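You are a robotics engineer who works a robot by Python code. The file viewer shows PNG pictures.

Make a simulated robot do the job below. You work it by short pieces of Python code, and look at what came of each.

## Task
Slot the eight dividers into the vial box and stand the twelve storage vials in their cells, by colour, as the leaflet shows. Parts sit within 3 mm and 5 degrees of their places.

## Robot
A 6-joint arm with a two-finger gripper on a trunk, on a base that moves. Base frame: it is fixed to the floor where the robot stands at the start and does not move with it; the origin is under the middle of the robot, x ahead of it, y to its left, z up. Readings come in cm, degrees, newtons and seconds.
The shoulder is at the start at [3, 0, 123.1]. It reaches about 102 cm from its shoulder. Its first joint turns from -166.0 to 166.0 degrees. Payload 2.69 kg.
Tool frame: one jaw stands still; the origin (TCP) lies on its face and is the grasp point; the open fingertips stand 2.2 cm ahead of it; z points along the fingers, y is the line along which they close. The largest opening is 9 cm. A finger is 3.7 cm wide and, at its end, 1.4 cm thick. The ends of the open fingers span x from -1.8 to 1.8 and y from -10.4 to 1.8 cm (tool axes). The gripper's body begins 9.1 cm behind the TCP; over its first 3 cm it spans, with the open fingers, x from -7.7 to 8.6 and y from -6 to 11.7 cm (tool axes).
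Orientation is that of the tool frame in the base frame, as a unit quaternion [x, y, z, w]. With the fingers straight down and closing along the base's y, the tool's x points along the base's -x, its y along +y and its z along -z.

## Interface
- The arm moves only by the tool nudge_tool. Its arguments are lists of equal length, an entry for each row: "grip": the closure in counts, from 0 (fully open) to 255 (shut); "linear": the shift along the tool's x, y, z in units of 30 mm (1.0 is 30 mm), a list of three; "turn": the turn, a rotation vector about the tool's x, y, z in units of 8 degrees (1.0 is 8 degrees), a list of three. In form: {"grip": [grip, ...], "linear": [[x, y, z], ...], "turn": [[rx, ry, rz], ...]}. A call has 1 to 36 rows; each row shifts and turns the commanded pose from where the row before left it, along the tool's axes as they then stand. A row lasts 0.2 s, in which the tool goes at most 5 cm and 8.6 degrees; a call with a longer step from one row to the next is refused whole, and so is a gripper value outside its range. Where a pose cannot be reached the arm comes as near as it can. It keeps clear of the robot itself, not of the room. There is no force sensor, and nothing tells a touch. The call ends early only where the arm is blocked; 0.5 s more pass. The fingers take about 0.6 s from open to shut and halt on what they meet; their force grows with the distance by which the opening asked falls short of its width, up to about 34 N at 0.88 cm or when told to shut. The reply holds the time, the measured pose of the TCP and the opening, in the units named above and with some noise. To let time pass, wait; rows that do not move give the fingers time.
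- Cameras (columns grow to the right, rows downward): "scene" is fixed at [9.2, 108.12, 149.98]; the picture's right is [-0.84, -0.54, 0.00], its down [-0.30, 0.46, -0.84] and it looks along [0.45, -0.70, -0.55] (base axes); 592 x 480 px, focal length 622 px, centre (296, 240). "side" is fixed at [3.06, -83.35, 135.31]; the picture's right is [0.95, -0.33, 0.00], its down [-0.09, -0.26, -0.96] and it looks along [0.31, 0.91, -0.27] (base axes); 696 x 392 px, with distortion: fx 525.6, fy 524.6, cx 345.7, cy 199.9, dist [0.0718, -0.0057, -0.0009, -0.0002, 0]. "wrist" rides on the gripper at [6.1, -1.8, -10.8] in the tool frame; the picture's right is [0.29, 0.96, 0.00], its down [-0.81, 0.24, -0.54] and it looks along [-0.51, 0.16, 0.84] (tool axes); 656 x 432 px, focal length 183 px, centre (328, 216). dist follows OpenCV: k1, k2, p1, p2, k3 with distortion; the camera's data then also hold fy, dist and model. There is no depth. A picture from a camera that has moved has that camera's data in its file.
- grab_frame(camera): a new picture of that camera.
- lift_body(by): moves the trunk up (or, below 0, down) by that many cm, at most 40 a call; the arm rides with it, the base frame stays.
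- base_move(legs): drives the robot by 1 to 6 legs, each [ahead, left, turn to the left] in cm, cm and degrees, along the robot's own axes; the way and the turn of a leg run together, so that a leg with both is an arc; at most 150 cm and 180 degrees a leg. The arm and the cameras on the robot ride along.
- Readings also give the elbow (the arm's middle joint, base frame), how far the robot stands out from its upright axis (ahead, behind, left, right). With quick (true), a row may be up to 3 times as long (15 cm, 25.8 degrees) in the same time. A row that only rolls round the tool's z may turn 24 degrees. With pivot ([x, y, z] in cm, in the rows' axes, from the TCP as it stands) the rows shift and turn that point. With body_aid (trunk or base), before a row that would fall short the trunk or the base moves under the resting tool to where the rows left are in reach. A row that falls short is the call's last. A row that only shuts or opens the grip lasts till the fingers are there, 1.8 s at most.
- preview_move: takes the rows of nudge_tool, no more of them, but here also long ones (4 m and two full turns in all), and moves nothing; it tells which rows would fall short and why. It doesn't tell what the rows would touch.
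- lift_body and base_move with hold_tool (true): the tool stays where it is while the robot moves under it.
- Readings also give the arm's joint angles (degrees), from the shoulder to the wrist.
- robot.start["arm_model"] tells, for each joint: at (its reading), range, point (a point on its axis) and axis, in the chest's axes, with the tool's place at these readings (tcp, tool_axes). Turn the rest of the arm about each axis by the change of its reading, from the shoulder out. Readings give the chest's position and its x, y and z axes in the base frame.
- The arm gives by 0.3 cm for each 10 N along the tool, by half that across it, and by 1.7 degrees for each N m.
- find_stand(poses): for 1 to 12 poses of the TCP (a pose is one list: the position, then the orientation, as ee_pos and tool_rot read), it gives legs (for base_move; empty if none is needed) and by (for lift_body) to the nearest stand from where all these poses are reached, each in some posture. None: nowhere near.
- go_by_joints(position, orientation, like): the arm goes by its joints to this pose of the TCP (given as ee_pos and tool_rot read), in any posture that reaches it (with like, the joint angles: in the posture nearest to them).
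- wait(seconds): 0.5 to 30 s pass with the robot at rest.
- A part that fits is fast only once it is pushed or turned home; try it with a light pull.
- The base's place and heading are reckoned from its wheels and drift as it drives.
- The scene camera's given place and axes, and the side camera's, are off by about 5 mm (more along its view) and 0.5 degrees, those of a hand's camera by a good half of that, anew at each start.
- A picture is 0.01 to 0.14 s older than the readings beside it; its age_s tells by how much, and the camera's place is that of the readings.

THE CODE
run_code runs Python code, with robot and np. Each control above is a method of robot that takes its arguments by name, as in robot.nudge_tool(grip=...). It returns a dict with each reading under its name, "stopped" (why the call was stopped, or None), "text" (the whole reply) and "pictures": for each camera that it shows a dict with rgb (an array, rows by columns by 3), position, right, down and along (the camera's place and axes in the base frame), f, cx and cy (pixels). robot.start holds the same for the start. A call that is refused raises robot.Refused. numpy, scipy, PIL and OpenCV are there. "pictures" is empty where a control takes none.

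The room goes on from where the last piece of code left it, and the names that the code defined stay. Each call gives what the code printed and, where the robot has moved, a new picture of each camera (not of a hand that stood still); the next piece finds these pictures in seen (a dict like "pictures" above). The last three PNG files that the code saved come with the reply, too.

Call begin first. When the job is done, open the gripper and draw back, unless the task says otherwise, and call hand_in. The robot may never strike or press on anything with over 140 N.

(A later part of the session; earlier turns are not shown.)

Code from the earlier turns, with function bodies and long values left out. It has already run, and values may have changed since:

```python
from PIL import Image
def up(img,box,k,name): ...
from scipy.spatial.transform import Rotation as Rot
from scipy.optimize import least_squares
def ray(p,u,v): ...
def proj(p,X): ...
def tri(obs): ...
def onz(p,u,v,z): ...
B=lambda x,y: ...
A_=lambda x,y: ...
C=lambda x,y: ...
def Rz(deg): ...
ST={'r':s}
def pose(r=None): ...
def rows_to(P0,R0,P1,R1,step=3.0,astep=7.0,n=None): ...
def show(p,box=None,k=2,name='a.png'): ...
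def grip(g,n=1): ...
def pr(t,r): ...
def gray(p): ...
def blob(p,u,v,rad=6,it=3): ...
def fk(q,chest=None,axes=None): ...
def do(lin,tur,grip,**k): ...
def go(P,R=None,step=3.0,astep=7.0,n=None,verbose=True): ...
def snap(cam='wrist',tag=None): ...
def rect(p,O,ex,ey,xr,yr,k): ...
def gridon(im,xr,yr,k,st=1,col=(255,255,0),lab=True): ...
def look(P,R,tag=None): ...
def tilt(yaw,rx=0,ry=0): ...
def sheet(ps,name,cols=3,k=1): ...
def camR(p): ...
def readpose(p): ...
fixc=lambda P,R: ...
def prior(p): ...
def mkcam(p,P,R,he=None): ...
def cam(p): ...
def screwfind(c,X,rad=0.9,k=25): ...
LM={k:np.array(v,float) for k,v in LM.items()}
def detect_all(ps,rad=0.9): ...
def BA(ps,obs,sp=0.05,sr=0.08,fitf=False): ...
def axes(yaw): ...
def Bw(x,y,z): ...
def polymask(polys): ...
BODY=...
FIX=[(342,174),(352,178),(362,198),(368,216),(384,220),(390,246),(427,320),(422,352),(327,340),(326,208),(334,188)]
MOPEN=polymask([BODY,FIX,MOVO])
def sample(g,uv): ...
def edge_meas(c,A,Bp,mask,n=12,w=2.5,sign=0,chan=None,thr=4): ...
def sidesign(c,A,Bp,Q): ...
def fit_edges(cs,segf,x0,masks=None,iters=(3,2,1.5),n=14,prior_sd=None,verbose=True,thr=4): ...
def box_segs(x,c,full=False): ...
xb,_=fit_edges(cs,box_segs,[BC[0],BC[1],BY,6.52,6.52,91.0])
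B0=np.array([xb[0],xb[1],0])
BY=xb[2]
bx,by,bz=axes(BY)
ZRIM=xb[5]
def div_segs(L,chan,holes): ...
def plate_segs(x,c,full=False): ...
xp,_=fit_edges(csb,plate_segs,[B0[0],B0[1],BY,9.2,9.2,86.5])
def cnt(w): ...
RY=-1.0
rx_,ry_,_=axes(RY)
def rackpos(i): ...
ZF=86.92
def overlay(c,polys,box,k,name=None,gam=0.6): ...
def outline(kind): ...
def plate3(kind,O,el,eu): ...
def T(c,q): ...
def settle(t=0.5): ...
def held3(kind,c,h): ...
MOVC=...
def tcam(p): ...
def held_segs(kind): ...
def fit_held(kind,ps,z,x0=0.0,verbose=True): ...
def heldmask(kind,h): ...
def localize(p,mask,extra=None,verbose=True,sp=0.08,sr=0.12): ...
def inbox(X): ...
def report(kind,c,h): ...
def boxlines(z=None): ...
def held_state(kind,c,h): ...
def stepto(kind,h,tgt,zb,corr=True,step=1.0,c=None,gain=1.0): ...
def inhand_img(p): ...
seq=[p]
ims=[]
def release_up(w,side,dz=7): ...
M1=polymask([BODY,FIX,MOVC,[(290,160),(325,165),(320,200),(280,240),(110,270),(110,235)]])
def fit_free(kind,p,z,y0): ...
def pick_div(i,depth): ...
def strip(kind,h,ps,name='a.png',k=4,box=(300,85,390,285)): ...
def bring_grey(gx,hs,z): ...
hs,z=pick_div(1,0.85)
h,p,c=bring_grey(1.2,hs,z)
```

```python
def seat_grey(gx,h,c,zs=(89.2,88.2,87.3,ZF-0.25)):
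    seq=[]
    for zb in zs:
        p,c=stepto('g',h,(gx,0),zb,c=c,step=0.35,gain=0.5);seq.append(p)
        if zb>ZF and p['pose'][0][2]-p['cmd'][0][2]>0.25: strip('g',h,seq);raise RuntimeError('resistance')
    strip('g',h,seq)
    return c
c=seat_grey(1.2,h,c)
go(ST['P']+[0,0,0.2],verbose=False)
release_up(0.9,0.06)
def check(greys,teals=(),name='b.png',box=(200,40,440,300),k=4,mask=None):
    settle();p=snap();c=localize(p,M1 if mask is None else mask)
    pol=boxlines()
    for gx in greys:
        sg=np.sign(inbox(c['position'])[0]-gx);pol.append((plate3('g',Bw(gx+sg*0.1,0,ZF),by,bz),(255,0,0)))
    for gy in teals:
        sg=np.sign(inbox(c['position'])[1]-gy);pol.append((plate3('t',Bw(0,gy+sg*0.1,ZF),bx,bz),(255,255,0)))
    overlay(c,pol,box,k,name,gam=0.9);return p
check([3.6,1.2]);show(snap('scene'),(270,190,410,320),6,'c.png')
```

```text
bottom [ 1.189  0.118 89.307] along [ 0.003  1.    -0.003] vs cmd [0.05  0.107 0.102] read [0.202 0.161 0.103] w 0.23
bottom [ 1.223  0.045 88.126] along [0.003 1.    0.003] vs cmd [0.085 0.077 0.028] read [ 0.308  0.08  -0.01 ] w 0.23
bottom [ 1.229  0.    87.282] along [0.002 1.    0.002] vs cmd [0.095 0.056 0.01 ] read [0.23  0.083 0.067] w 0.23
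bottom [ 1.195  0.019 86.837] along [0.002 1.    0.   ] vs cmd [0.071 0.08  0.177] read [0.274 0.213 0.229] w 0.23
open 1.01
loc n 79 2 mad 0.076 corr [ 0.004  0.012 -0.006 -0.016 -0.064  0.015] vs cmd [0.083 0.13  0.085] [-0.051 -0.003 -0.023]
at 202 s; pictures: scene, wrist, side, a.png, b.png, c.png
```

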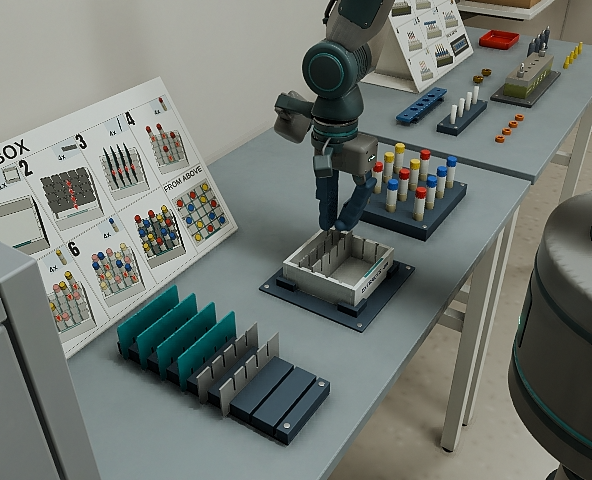

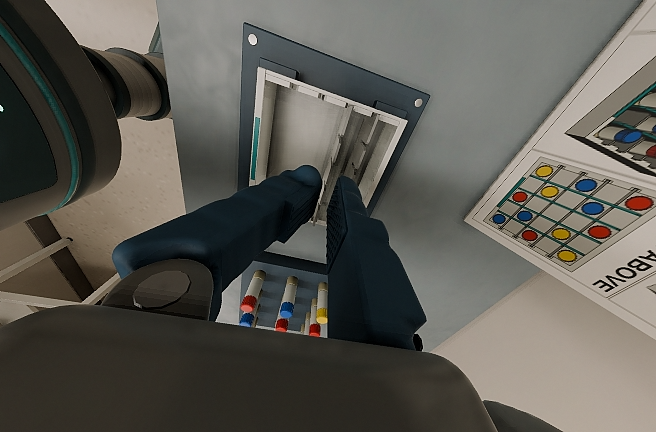

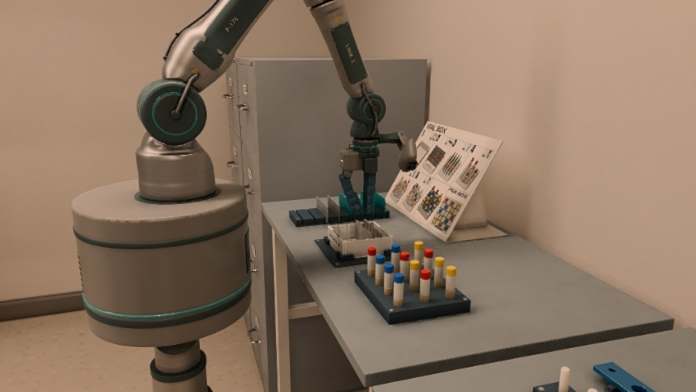

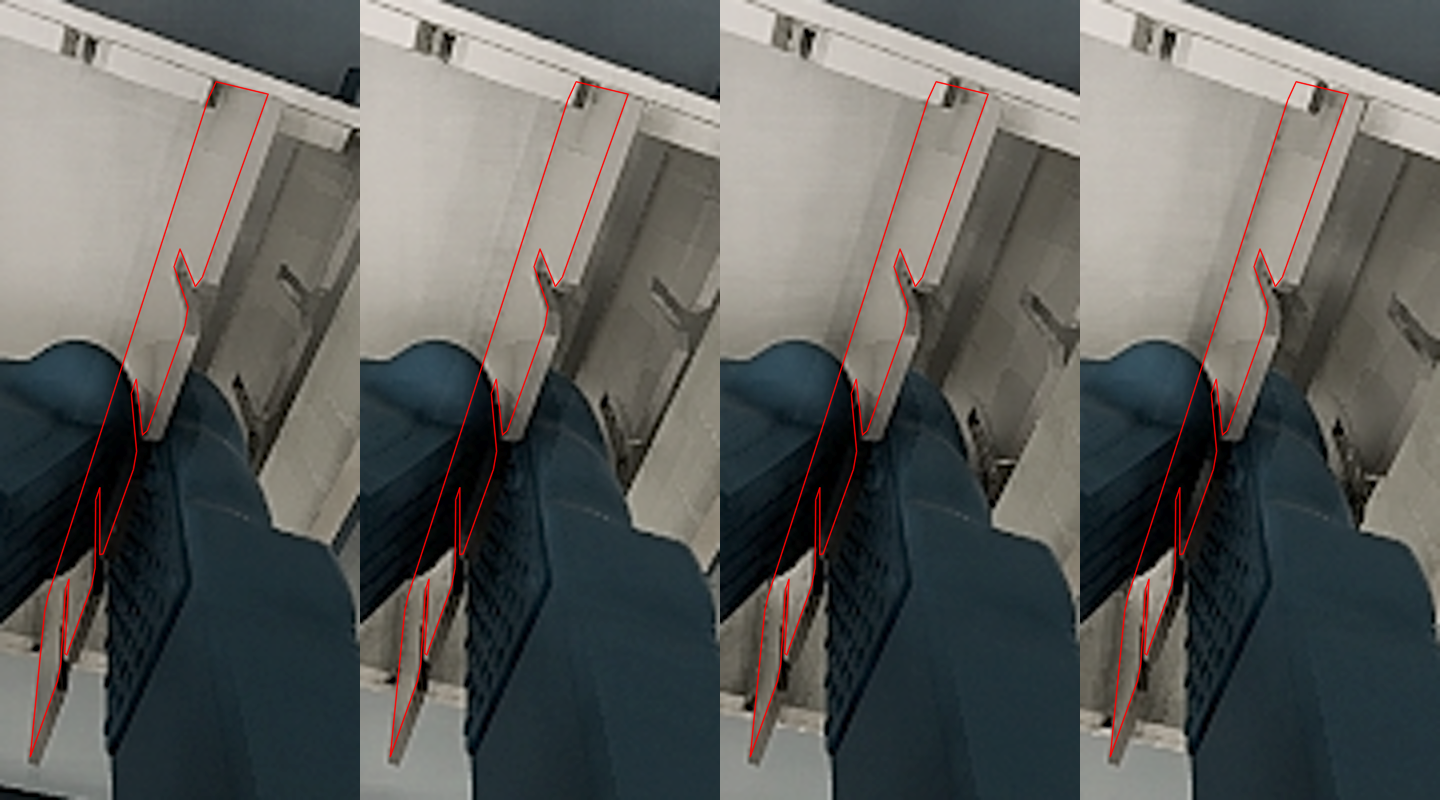

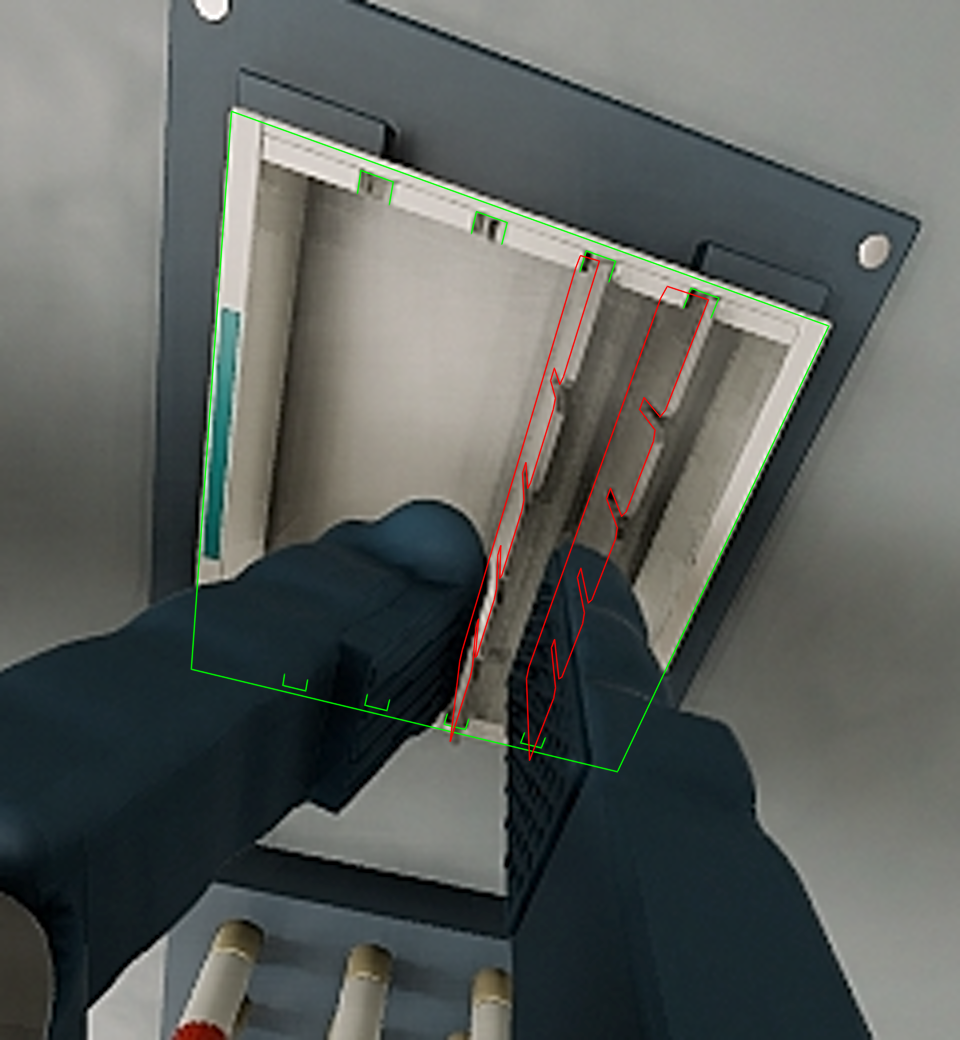

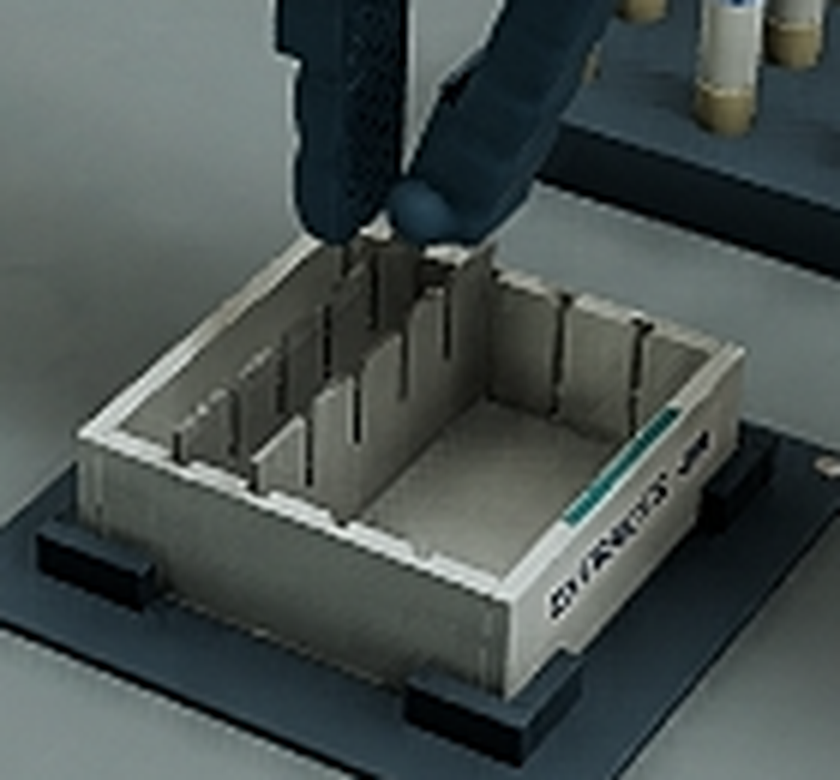

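```python
hs,z=pick_div(2,0.85)
h,p,c=bring_grey(-1.2,hs,z)
c=seat_grey(-1.2,h,c)
go(ST['P']+[0,0,0.2],verbose=False)
release_up(0.7,0.06)
check([3.6,1.2,-1.2]);show(snap('scene'),(270,190,410,320),6,'c.png')
```

```text
before [-0.073 -0.677 -0.863  0.298  0.133 -0.182  0.237] read [0.27  0.251 0.07 ]
w 0.25
n 133 mad 0.076 x [ 0.103 -0.174 -0.894  0.035  0.636 -0.033  0.248] sd [0.008 0.035 0.06  0.159 0.386 0.055 0.032]
loc n 81 2 mad 0.126 corr [ 0.044 -0.027 -0.052  0.211 -0.08  -0.047] vs cmd [ 0.133  0.011 -0.053] [ 0.36  -0.19  -0.017]
bottom near [-1.03   6.266 92.384] far [-1.049 -6.134 92.297] top mid [-1.     0.031 97.34 ]
bottom [-1.22   0.033 91.353] along [0.001 1.    0.006] vs cmd [ 0.116  0.045 -0.004] read [0.209 0.11  0.036] w 0.25
bottom [-1.187  0.041 90.314] along [0.001 1.    0.008] vs cmd [0.146 0.07  0.005] read [ 0.238  0.12  -0.085] w 0.25
bottom [-1.162 -0.035 89.196] along [0.001 1.    0.004] vs cmd [0.177 0.023 0.001] read [0.224 0.18  0.008] w 0.25
bottom [-1.151  0.034 88.227] along [0.001 1.    0.007] vs cmd [0.212 0.066 0.027] read [0.203 0.083 0.034] w 0.25
bottom [-1.204 -0.014 87.299] along [0.001 1.    0.007] vs cmd [0.185 0.037 0.027] read [ 0.118  0.149 -0.029] w 0.25
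bottom [-1.188 -0.039 86.803] along [ 0.002  1.    -0.003] vs cmd [0.195 0.03  0.161] read [ 0.316 -0.098  0.12 ] w 0.25
open 0.61
loc n 80 2 mad 0.07 corr [ 0.105  0.064  0.037 -0.03   0.225  0.001] vs cmd [0.111 0.189 0.09 ] [0.086 0.236 0.026]
at 232 s; pictures: scene, wrist, side, a.png, b.png, c.png
```

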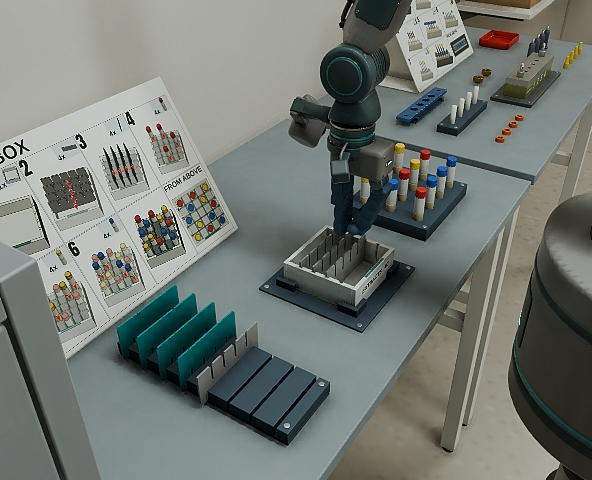

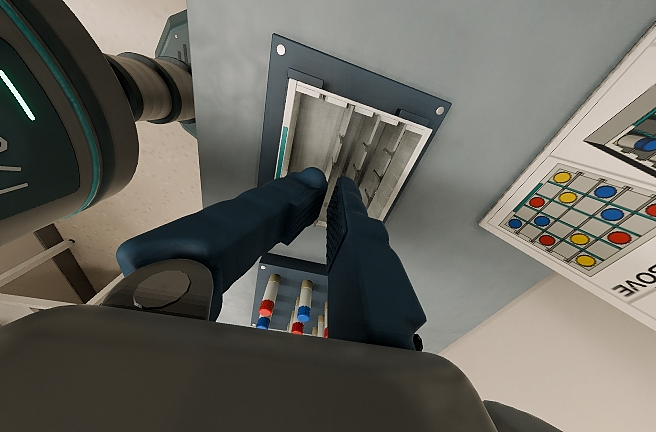

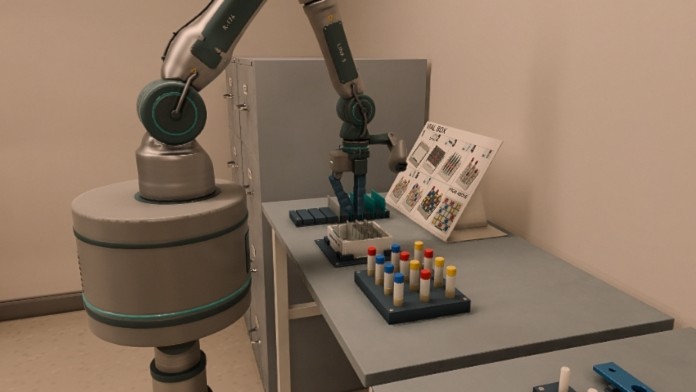

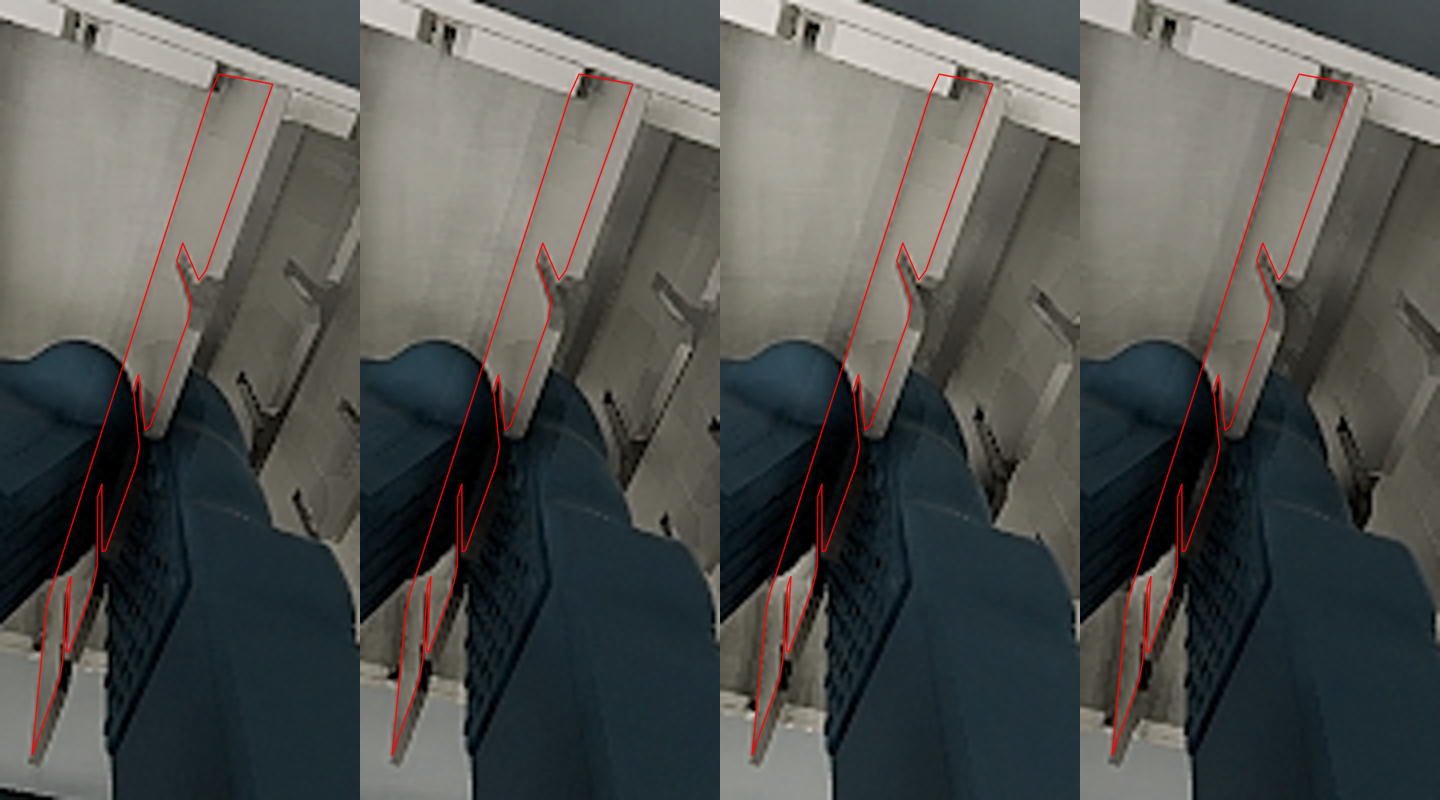

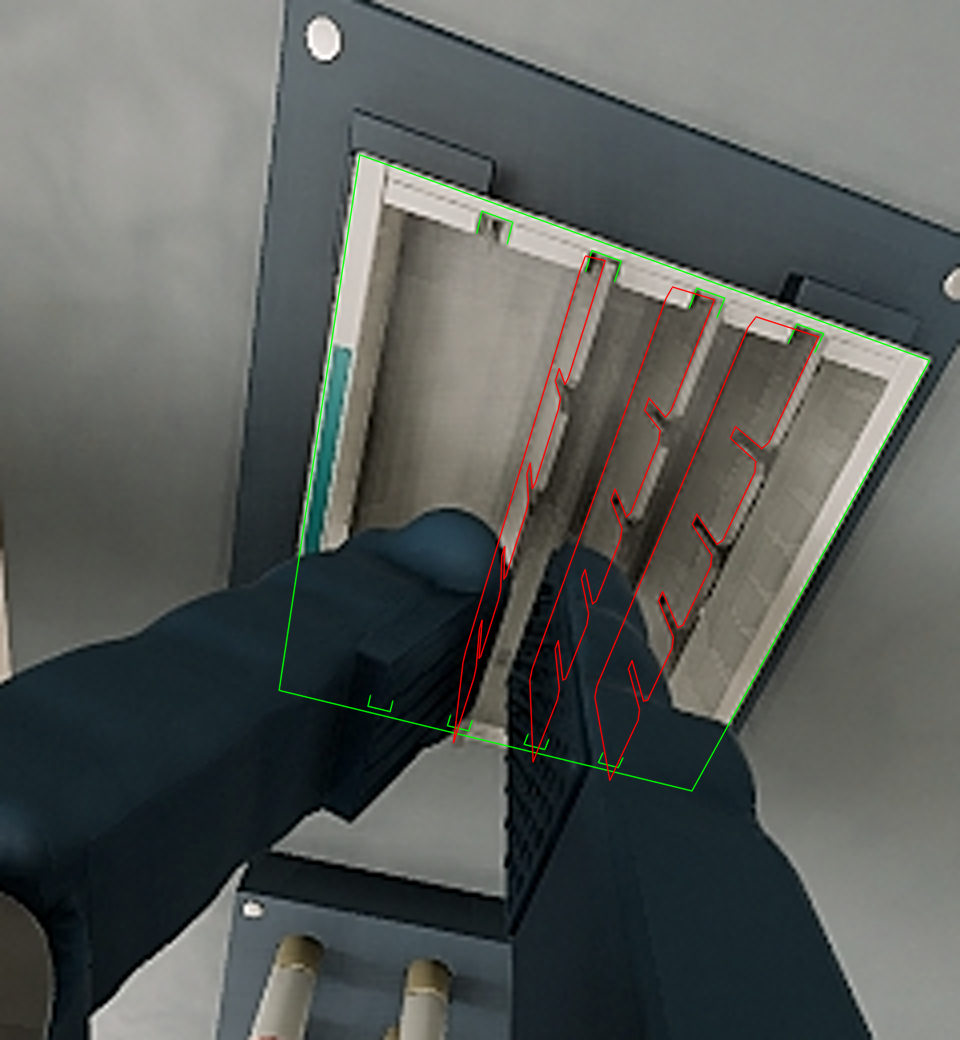

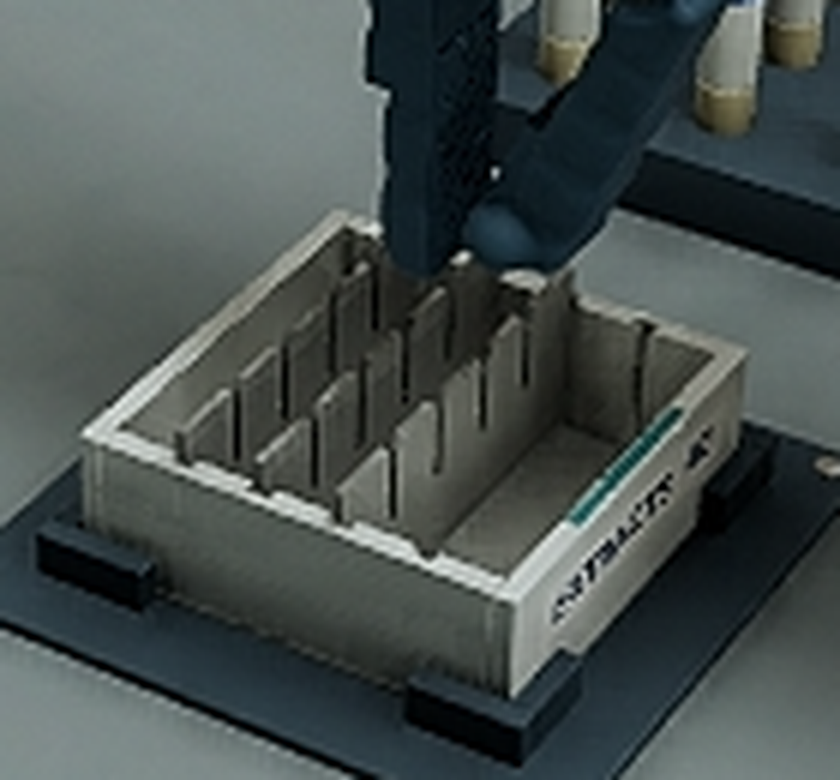

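```python
ST['P']=ST['P']+[0.12,0.07,0]
hs,z=pick_div(3,0.65)
h,p,c=bring_grey(-3.6,hs,z)
zb=92.3-(5+h[2])
c=seat_grey(-3.6,h,c,zs=(89.2,88.5,zb))
print(ST['P'])
print('open',grip(cnt(0.7)));settle();p=snap();c=localize(p,M1)
overlay(c,boxlines()+[(plate3('g',Bw(-3.7,0,ZF),by,bz),(255,0,0))],(240,40,440,300),4,'b.png',gam=0.9)
show(snap('scene'),(270,190,410,320),6,'c.png')
```

```text
before [ 0.125 -0.493 -0.569  0.168 -1.022  0.039  0.24 ] read [ 0.12  -0.017  0.09 ]
w 0.22
n 131 mad 0.069 x [-0.053 -0.199 -0.609  0.031  0.744  0.044  0.247] sd [0.007 0.035 0.06  0.153 0.384 0.055 0.032]
loc n 86 2 mad 0.063 corr [ 0.129 -0.     0.08   0.007  0.235 -0.014] vs cmd [ 0.147 -0.142  0.037] [0.003 0.272 0.004]
bottom near [-3.477  5.93  92.149] far [-3.508 -6.47  92.143] top mid [-3.404 -0.273 97.145]
bottom [-3.721  0.084 91.34 ] along [0.002 1.    0.002] vs cmd [ 0.028 -0.059  0.073] read [ 0.035 -0.006 -0.029] w 0.22
bottom [-3.558  0.016 91.37 ] along [0.002 1.    0.002] vs cmd [ 0.07  -0.043  0.139] read [ 0.045 -0.04   0.137] w 0.22
bottom [-3.582  0.021 90.31 ] along [0.002 1.    0.001] vs cmd [ 0.072 -0.027  0.145] read [ 0.071 -0.05   0.083] w 0.22
bottom [-3.633 -0.04  89.16 ] along [ 0.001  1.    -0.001] vs cmd [ 0.026 -0.071  0.105] read [ 0.03  -0.06   0.013] w 0.22
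bottom [-3.631 -0.05  88.515] along [0.001 1.    0.002] vs cmd [ 0.011 -0.109  0.12 ] read [ 0.033 -0.14   0.074] w 0.22
bottom [-3.603  0.088 87.847] along [0.002 1.    0.001] vs cmd [0.022 0.008 0.059] read [ 0.127  0.016 -0.021] w 0.22
[44.293 35.934 92.181]
open 0.69
loc n 61 2 mad 0.083 corr [ 0.048 -0.02   0.11   0.073  0.218  0.07 ] vs cmd [-0.006 -0.042  0.136] [0.051 0.231 0.039]
at 258 s; pictures: scene, wrist, side, a.png, b.png, c.png
```

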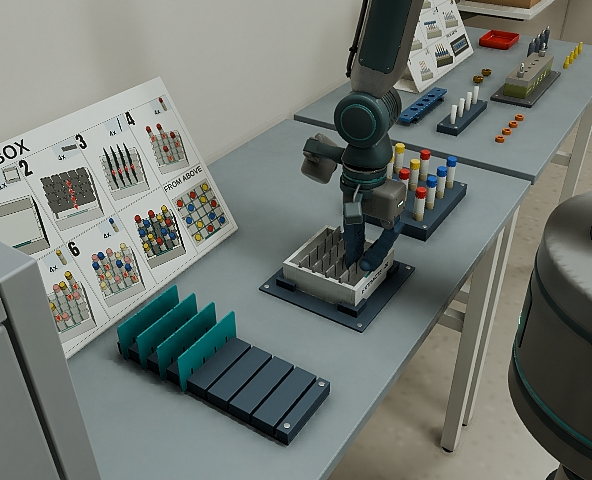

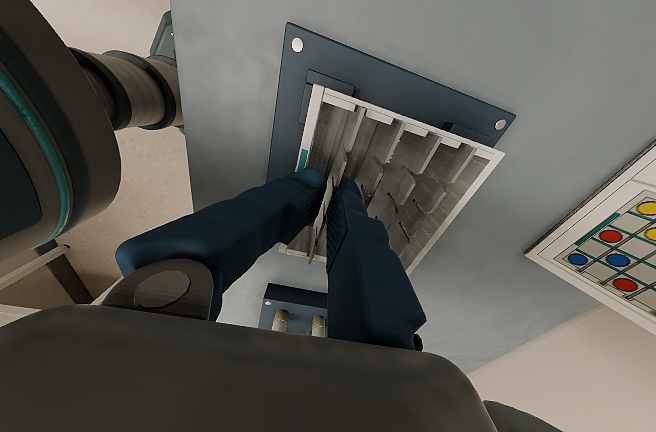

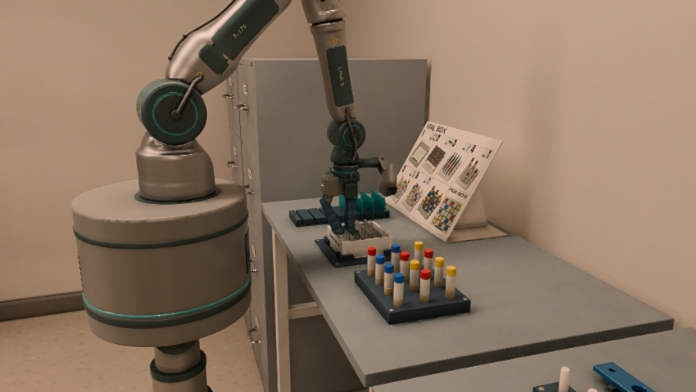

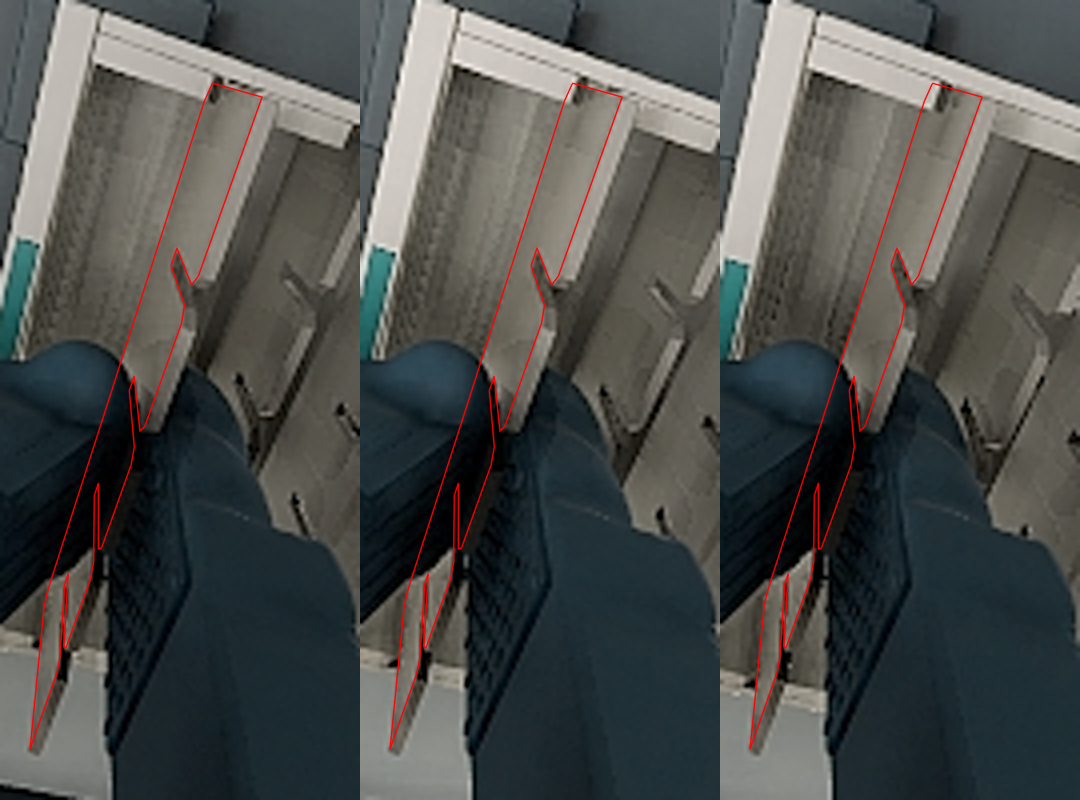

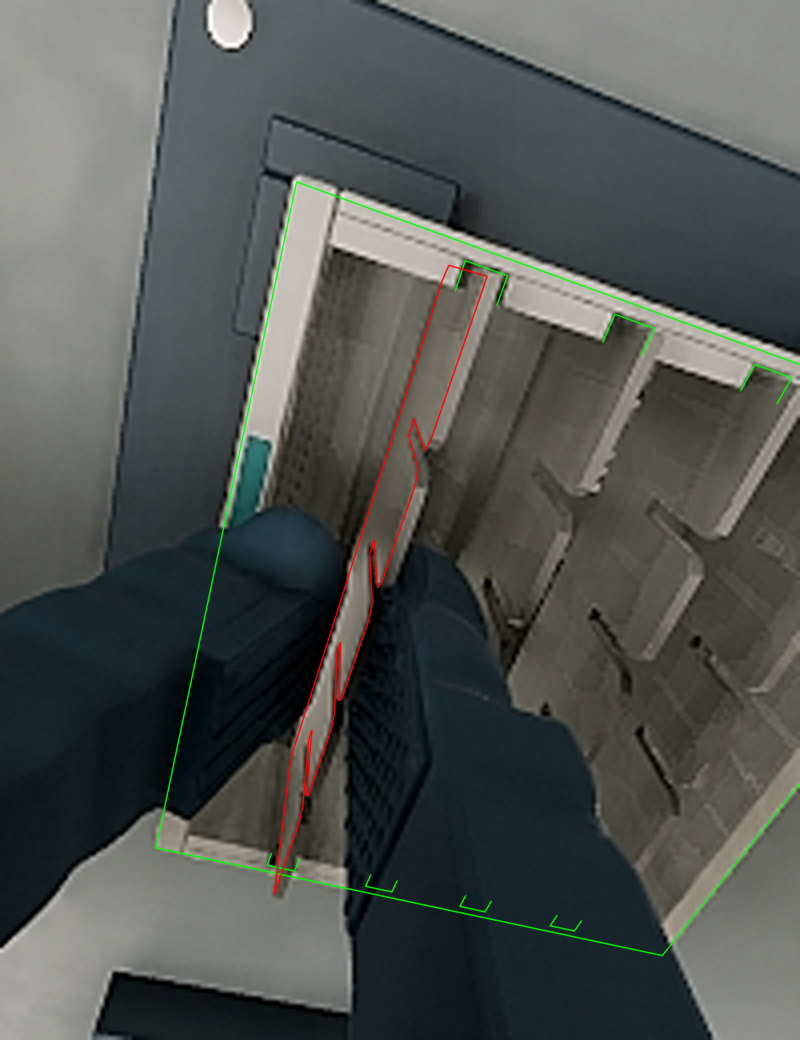

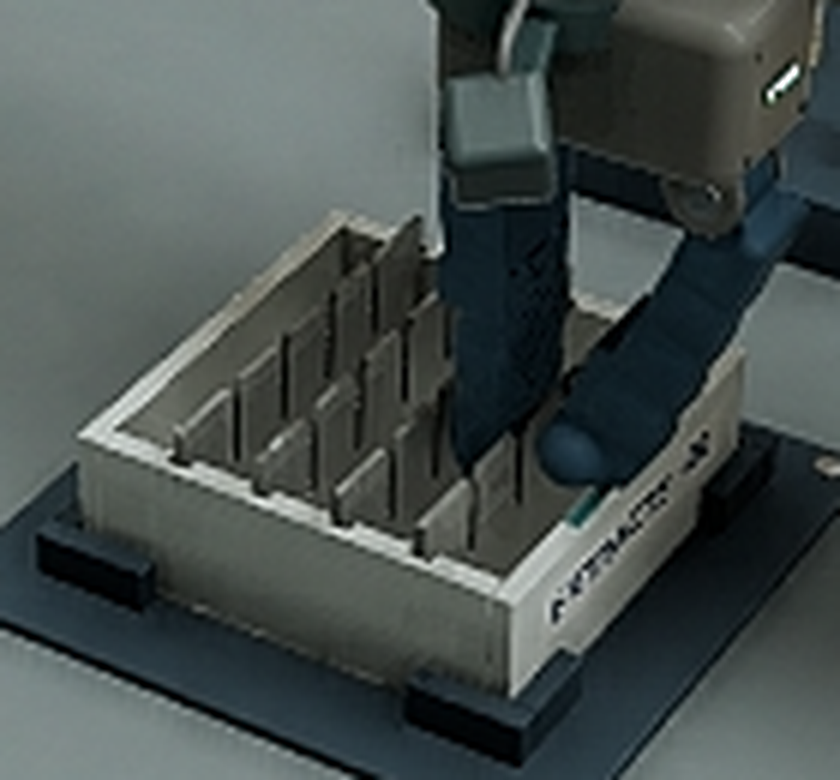

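```python
go(ST['P']+ST['R'].apply([0,0.08,0]),verbose=False)
go(ST['P']+[0,0,3],step=0.6,verbose=False)
def press(Pxy,ztop,mask,over=0.3,R=None):
    R=R or ST['R']
    P=np.array([Pxy[0],Pxy[1],0])-R.apply([0,0.45,0])
    go(P+[0,0,ztop+2.2+1.0],R,verbose=False)
    out=[]
    for dz in (0.15,-over):
        go(P+[0,0,ztop+2.2+dz],step=0.25,verbose=False);settle();p=snap();c=localize(p,mask,verbose=False,sp=0.2)
        out.append((round(ST['P'][2],2),round(c['P'][2],2),ST['r']['ee_pos'][2]))
    print('press cmd/seen/read',out,'tip at',out[-1][1]-2.2)
    go(P+[0,0,ztop+2.2+2],step=1,verbose=False)
press(Bw(-3.6,0,0),91.9,M1)
go(Bw(0,0,100),BY-90,verbose=False)
go(Bw(3,1.2,99),BY,verbose=False);grip(0)
pA=check([3.6,1.2,-1.2,-3.6],name='a.png',box=(200,0,440,260),k=5,mask=MOPEN)
c=cam(pA);im=rect(c,Bw(0,0,91.9),-by,-bx,(-7.5,7.5),(-7.5,7.5),60);Image.fromarray(gridon(im,(-7.5,7.5),(-7.5,7.5),60,st=1.2,col=(255,0,0))).save('b.png')
```

```text
press cmd/seen/read [(np.float64(94.25), np.float64(94.42), 94.42), (np.float64(93.8), np.float64(94.22), 94.18)] tip at 92.02
loc n 125 2 mad 0.138 corr [ 0.006 -0.184 -0.032  0.215  0.214  0.103] vs cmd [ 0.074 -0.189  0.011] [0.199 0.308 0.131]
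at 270 s; pictures: scene, wrist, side, a.png, b.png
```

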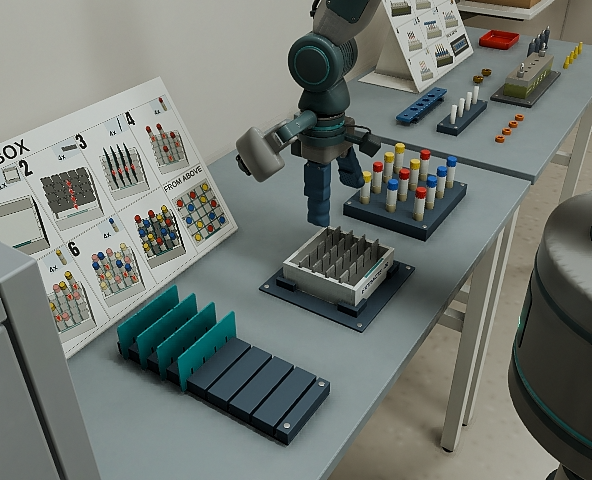

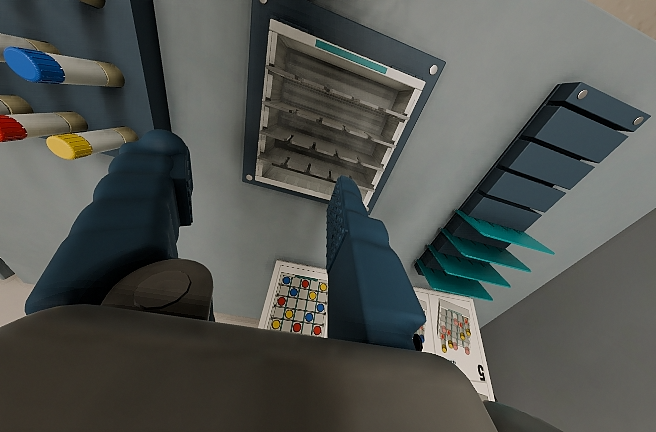

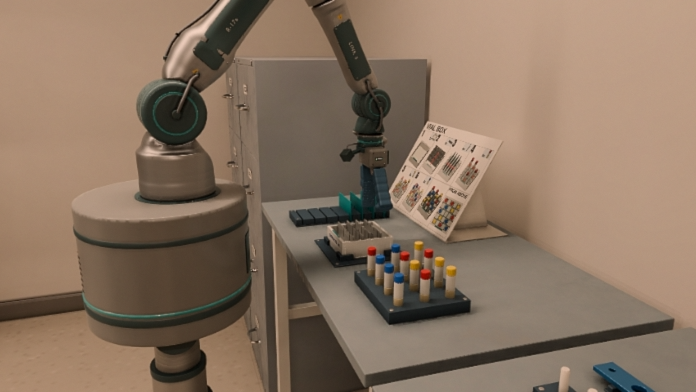

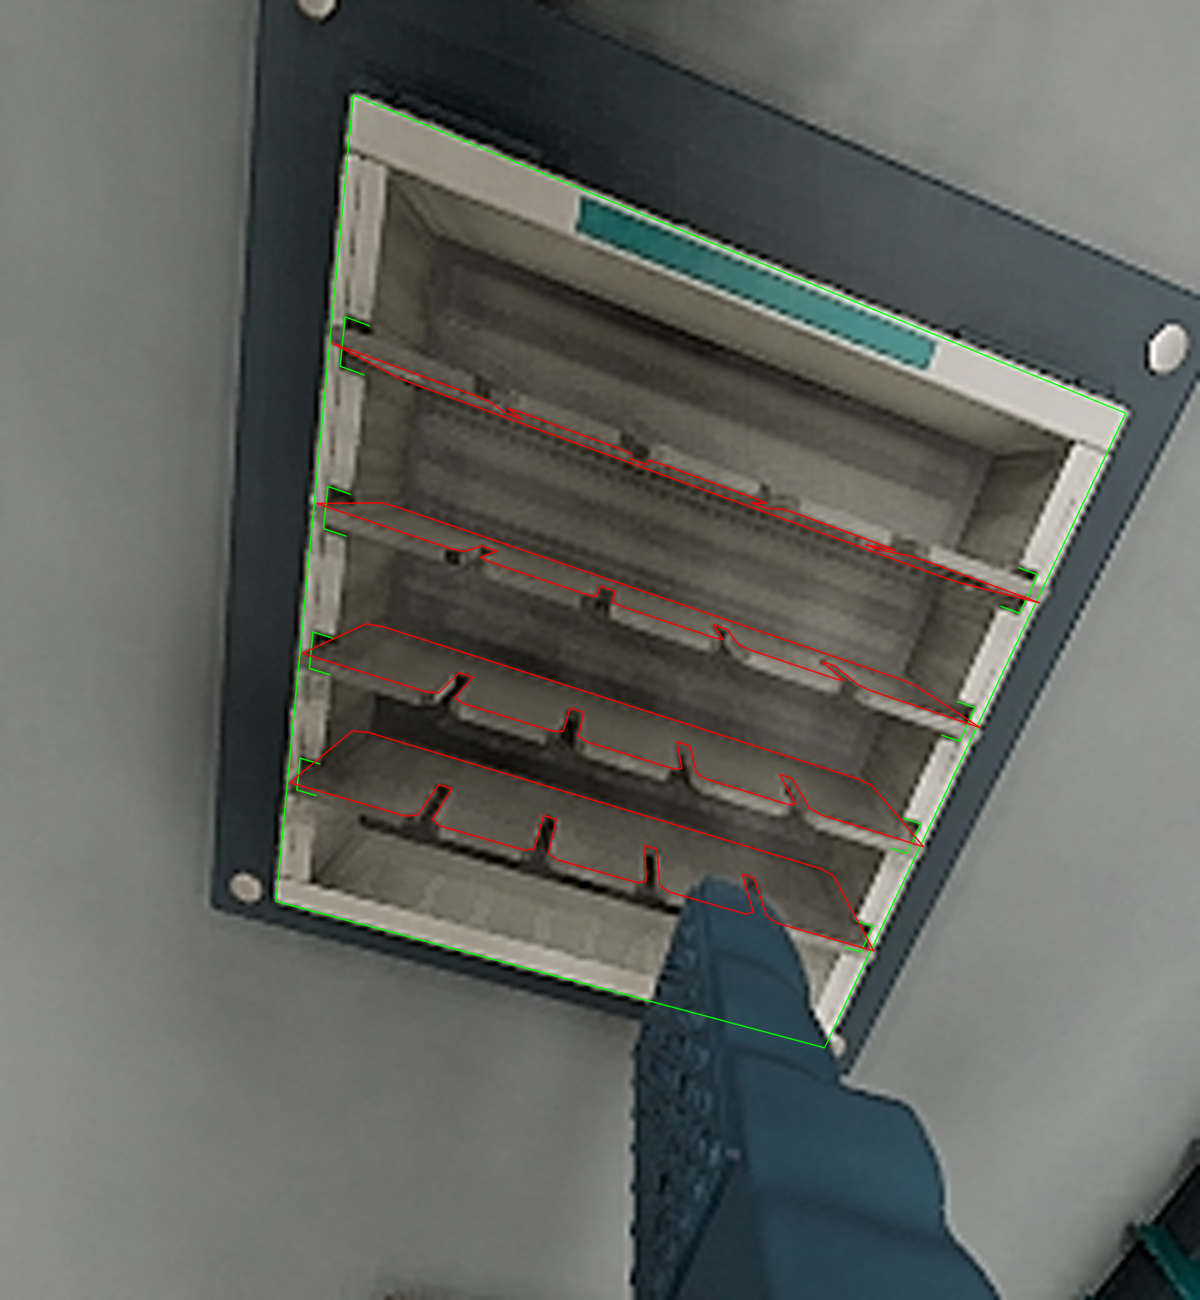

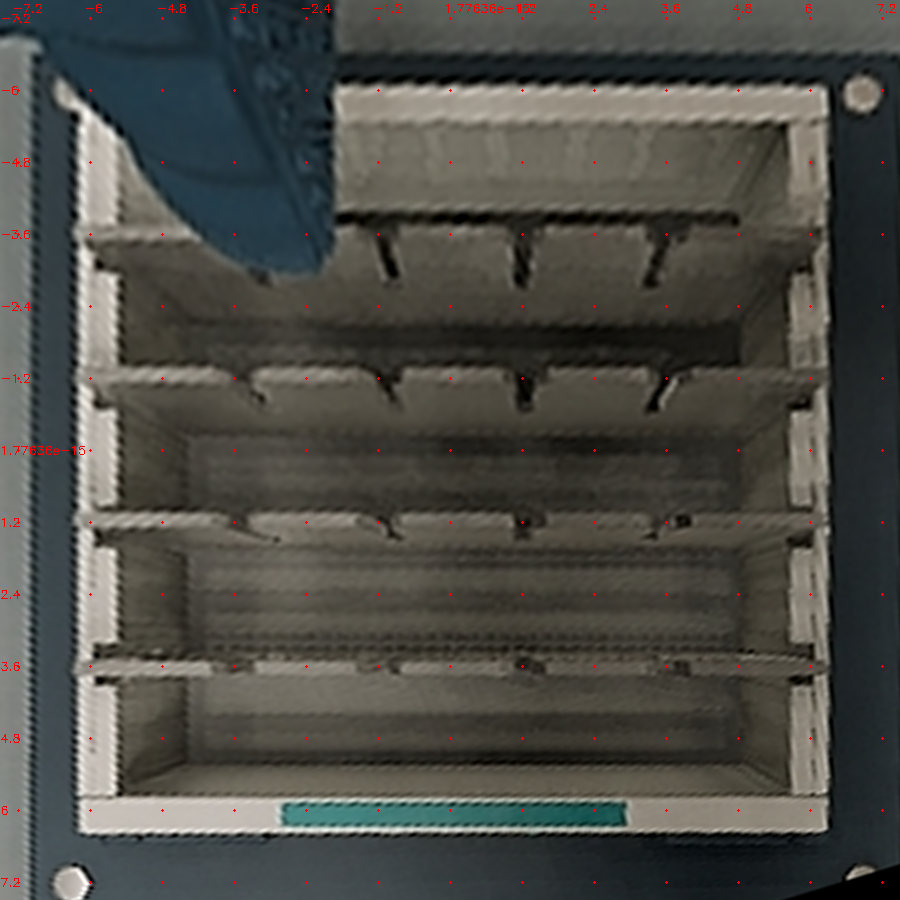

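```python
def localize(p,mask,extra=None,verbose=True,sp=0.1,sr=0.1):
    P0,R0=prior(p);x=np.zeros(9)
    mk=lambda x:mkcam(p,P0+x[:3],Rot.from_rotvec(x[3:6],degrees=True)*R0)
    mv=lambda X,x:B0+Rot.from_euler('z',x[8],degrees=True).apply(np.array(X)-B0)+[x[6],x[7],0]
    for w in (2.5,1.5):
        c=mk(x);M=[];Sx=[]
        for isp,segs in ((0,box_segs(xb,c)),(1,plate_segs(xp,c))):
          for sg in segs:
            if sg is None: continue
            A,Bp,q,ch=sg[:4];A2,B2=(mv(A,x),mv(Bp,x)) if isp else (A,Bp)
            m=edge_meas(c,A2,B2,mask,20,w,sidesign(c,A,Bp,q),ch,4)
            M+=[(A+a[0]*(Bp-A),a[1],a[2],isp) for a in m]
        for k in('bfr','bfl','bbr','bbl'):
            uv=proj(c,LM[k])[0]
            if 0<uv[0]<655 and 0<uv[1]<431 and not mask[int(uv[1]),int(uv[0])]:
                f=screwfind(c,LM[k],0.35)
                if f is not None: Sx.append((LM[k],f[0]))
        X=np.array([m[0] for m in M]);U=np.array([m[1] for m in M]);N=np.array([m[2] for m in M]);I=np.array([m[3] for m in M])[:,None]
        def res(x):
            c=mk(x);r=[((proj(c,np.where(I,mv(X,x),X))-U)*N).sum(1)/0.35]+[(proj(c,mv(a,x))[0]-b)/0.15 for a,b in Sx]
            return np.concatenate(r)
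        def res2(x):
            r=res(x);r=r/np.sqrt(np.sqrt(1+r*r))
            return np.r_[r,x[:3]/sp,x[3:6]/sr,x[6:8]/0.06,x[8]/0.3]
        x=least_squares(res2,x).x
    p['pose']=(P0+x[:3],Rot.from_rotvec(x[3:6],degrees=True)*R0);p['plate']=x[6:]
    if verbose: print('loc n',len(M),len(Sx),'mad',round(float(np.median(np.abs(res(x))))*0.35,3),'corr',x,'vs cmd',p['pose'][0]-p['cmd'][0],(p['pose'][1]*p['cmd'][1].inv()).as_rotvec(degrees=True))
    return cam(p)
c=localize(pA,MOPEN)
def report(kind,c,h):
    O,el,eu,en=held3(kind,c,h);L=6.2 if kind=='g' else 5.8;O=O+en*h[6]/2
    print('bottom near',inbox(O+el*L),'far',inbox(O-el*L),'top mid',inbox(O+eu*(5 if kind=='g' else 6)))
ZG=91.9
def bring_teal(gy,hs,z):
    go([52,50,102],-45,verbose=False);settle();hs.append(snap())
    h=fit_held('t',hs,z)
    go(Bw(0,gy+0.1,101),BY,verbose=False);go(Bw(0,gy+0.1,99),verbose=False);settle();p=snap()
    c=localize(p,heldmask('t',h));report('t',c,h)
    m,el,eu=held_state('t',c,h);e=-el@np.c_[bx,by,bz]
    dyaw=-np.degrees(e[1]);dp=np.degrees(e[2]);print('dyaw',dyaw,'dpitch',dp)
    go(ST['P'],Rot.from_rotvec(bz*np.clip(dyaw,-1,1)*0.8+by*np.clip(dp,-1,1)*0.6,degrees=True)*ST['R'],verbose=False)
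    for k in range(4):
        p,c=stepto('t',h,(0,gy),ZG+0.3,c=c,gain=1 if k==0 else 0.7);m,el,_=held_state('t',c,h)
        if abs(m[0])<0.07 and abs(m[1]-gy)<0.07: break
    else: raise RuntimeError('not aligned')
    return h,p,c
grip(cnt(1.0))
go([53,50,102],-45,verbose=False)
hs,z=pick_div(4,0.6)
h,p,c=bring_teal(3.6,hs,z)
strip('t',h,[hs[0],hs[2],hs[3],p])
show(snap('scene'),(270,170,410,310),6,'c.png')
```

```text
loc n 125 2 mad 0.061 corr [-0.021 -0.153 -0.03  -0.035  0.014  0.052  0.042 -0.051 -0.022] vs cmd [ 0.047 -0.159  0.013] [-0.051  0.108  0.08 ]
before [ 0.191 -0.412 -0.49  -0.127 -0.458  0.081  0.238] read [-0.01  -0.165  0.   ]
w 0.24
n 143 mad 0.062 x [ 0.062 -0.172 -0.521 -0.288  0.515  0.105  0.22 ] sd [0.007 0.015 0.066 0.126 0.197 0.047 0.022]
loc n 102 2 mad 0.087 corr [ 0.026 -0.083  0.103 -0.019  0.036 -0.069  0.042 -0.058  0.007] vs cmd [ 0.013 -0.234  0.23 ] [ 0.035 -0.022 -0.058]
bottom near [-5.812  3.37  93.719] far [ 5.788  3.337 93.782] top mid [-0.044  3.404 99.75 ]
dyaw 0.1611492876775489 dpitch 0.30970862818145267
bottom [ 0.024  3.704 92.14 ] along [-1.     0.003 -0.006] vs cmd [ 0.038 -0.126  0.17 ] read [ 0.147 -0.086  0.081] w 0.24
bottom [ 0.018  3.703 92.142] along [-1.     0.003 -0.005] vs cmd [ 0.051 -0.054  0.112] read [ 0.165 -0.014  0.01 ] w 0.24
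bottom [ 0.007  3.555 92.226] along [-1.     0.003 -0.005] vs cmd [ 0.052 -0.133  0.137] read [ 0.149 -0.092  0.012] w 0.24
at 292 s; pictures: scene, wrist, side, a.png, c.png
```

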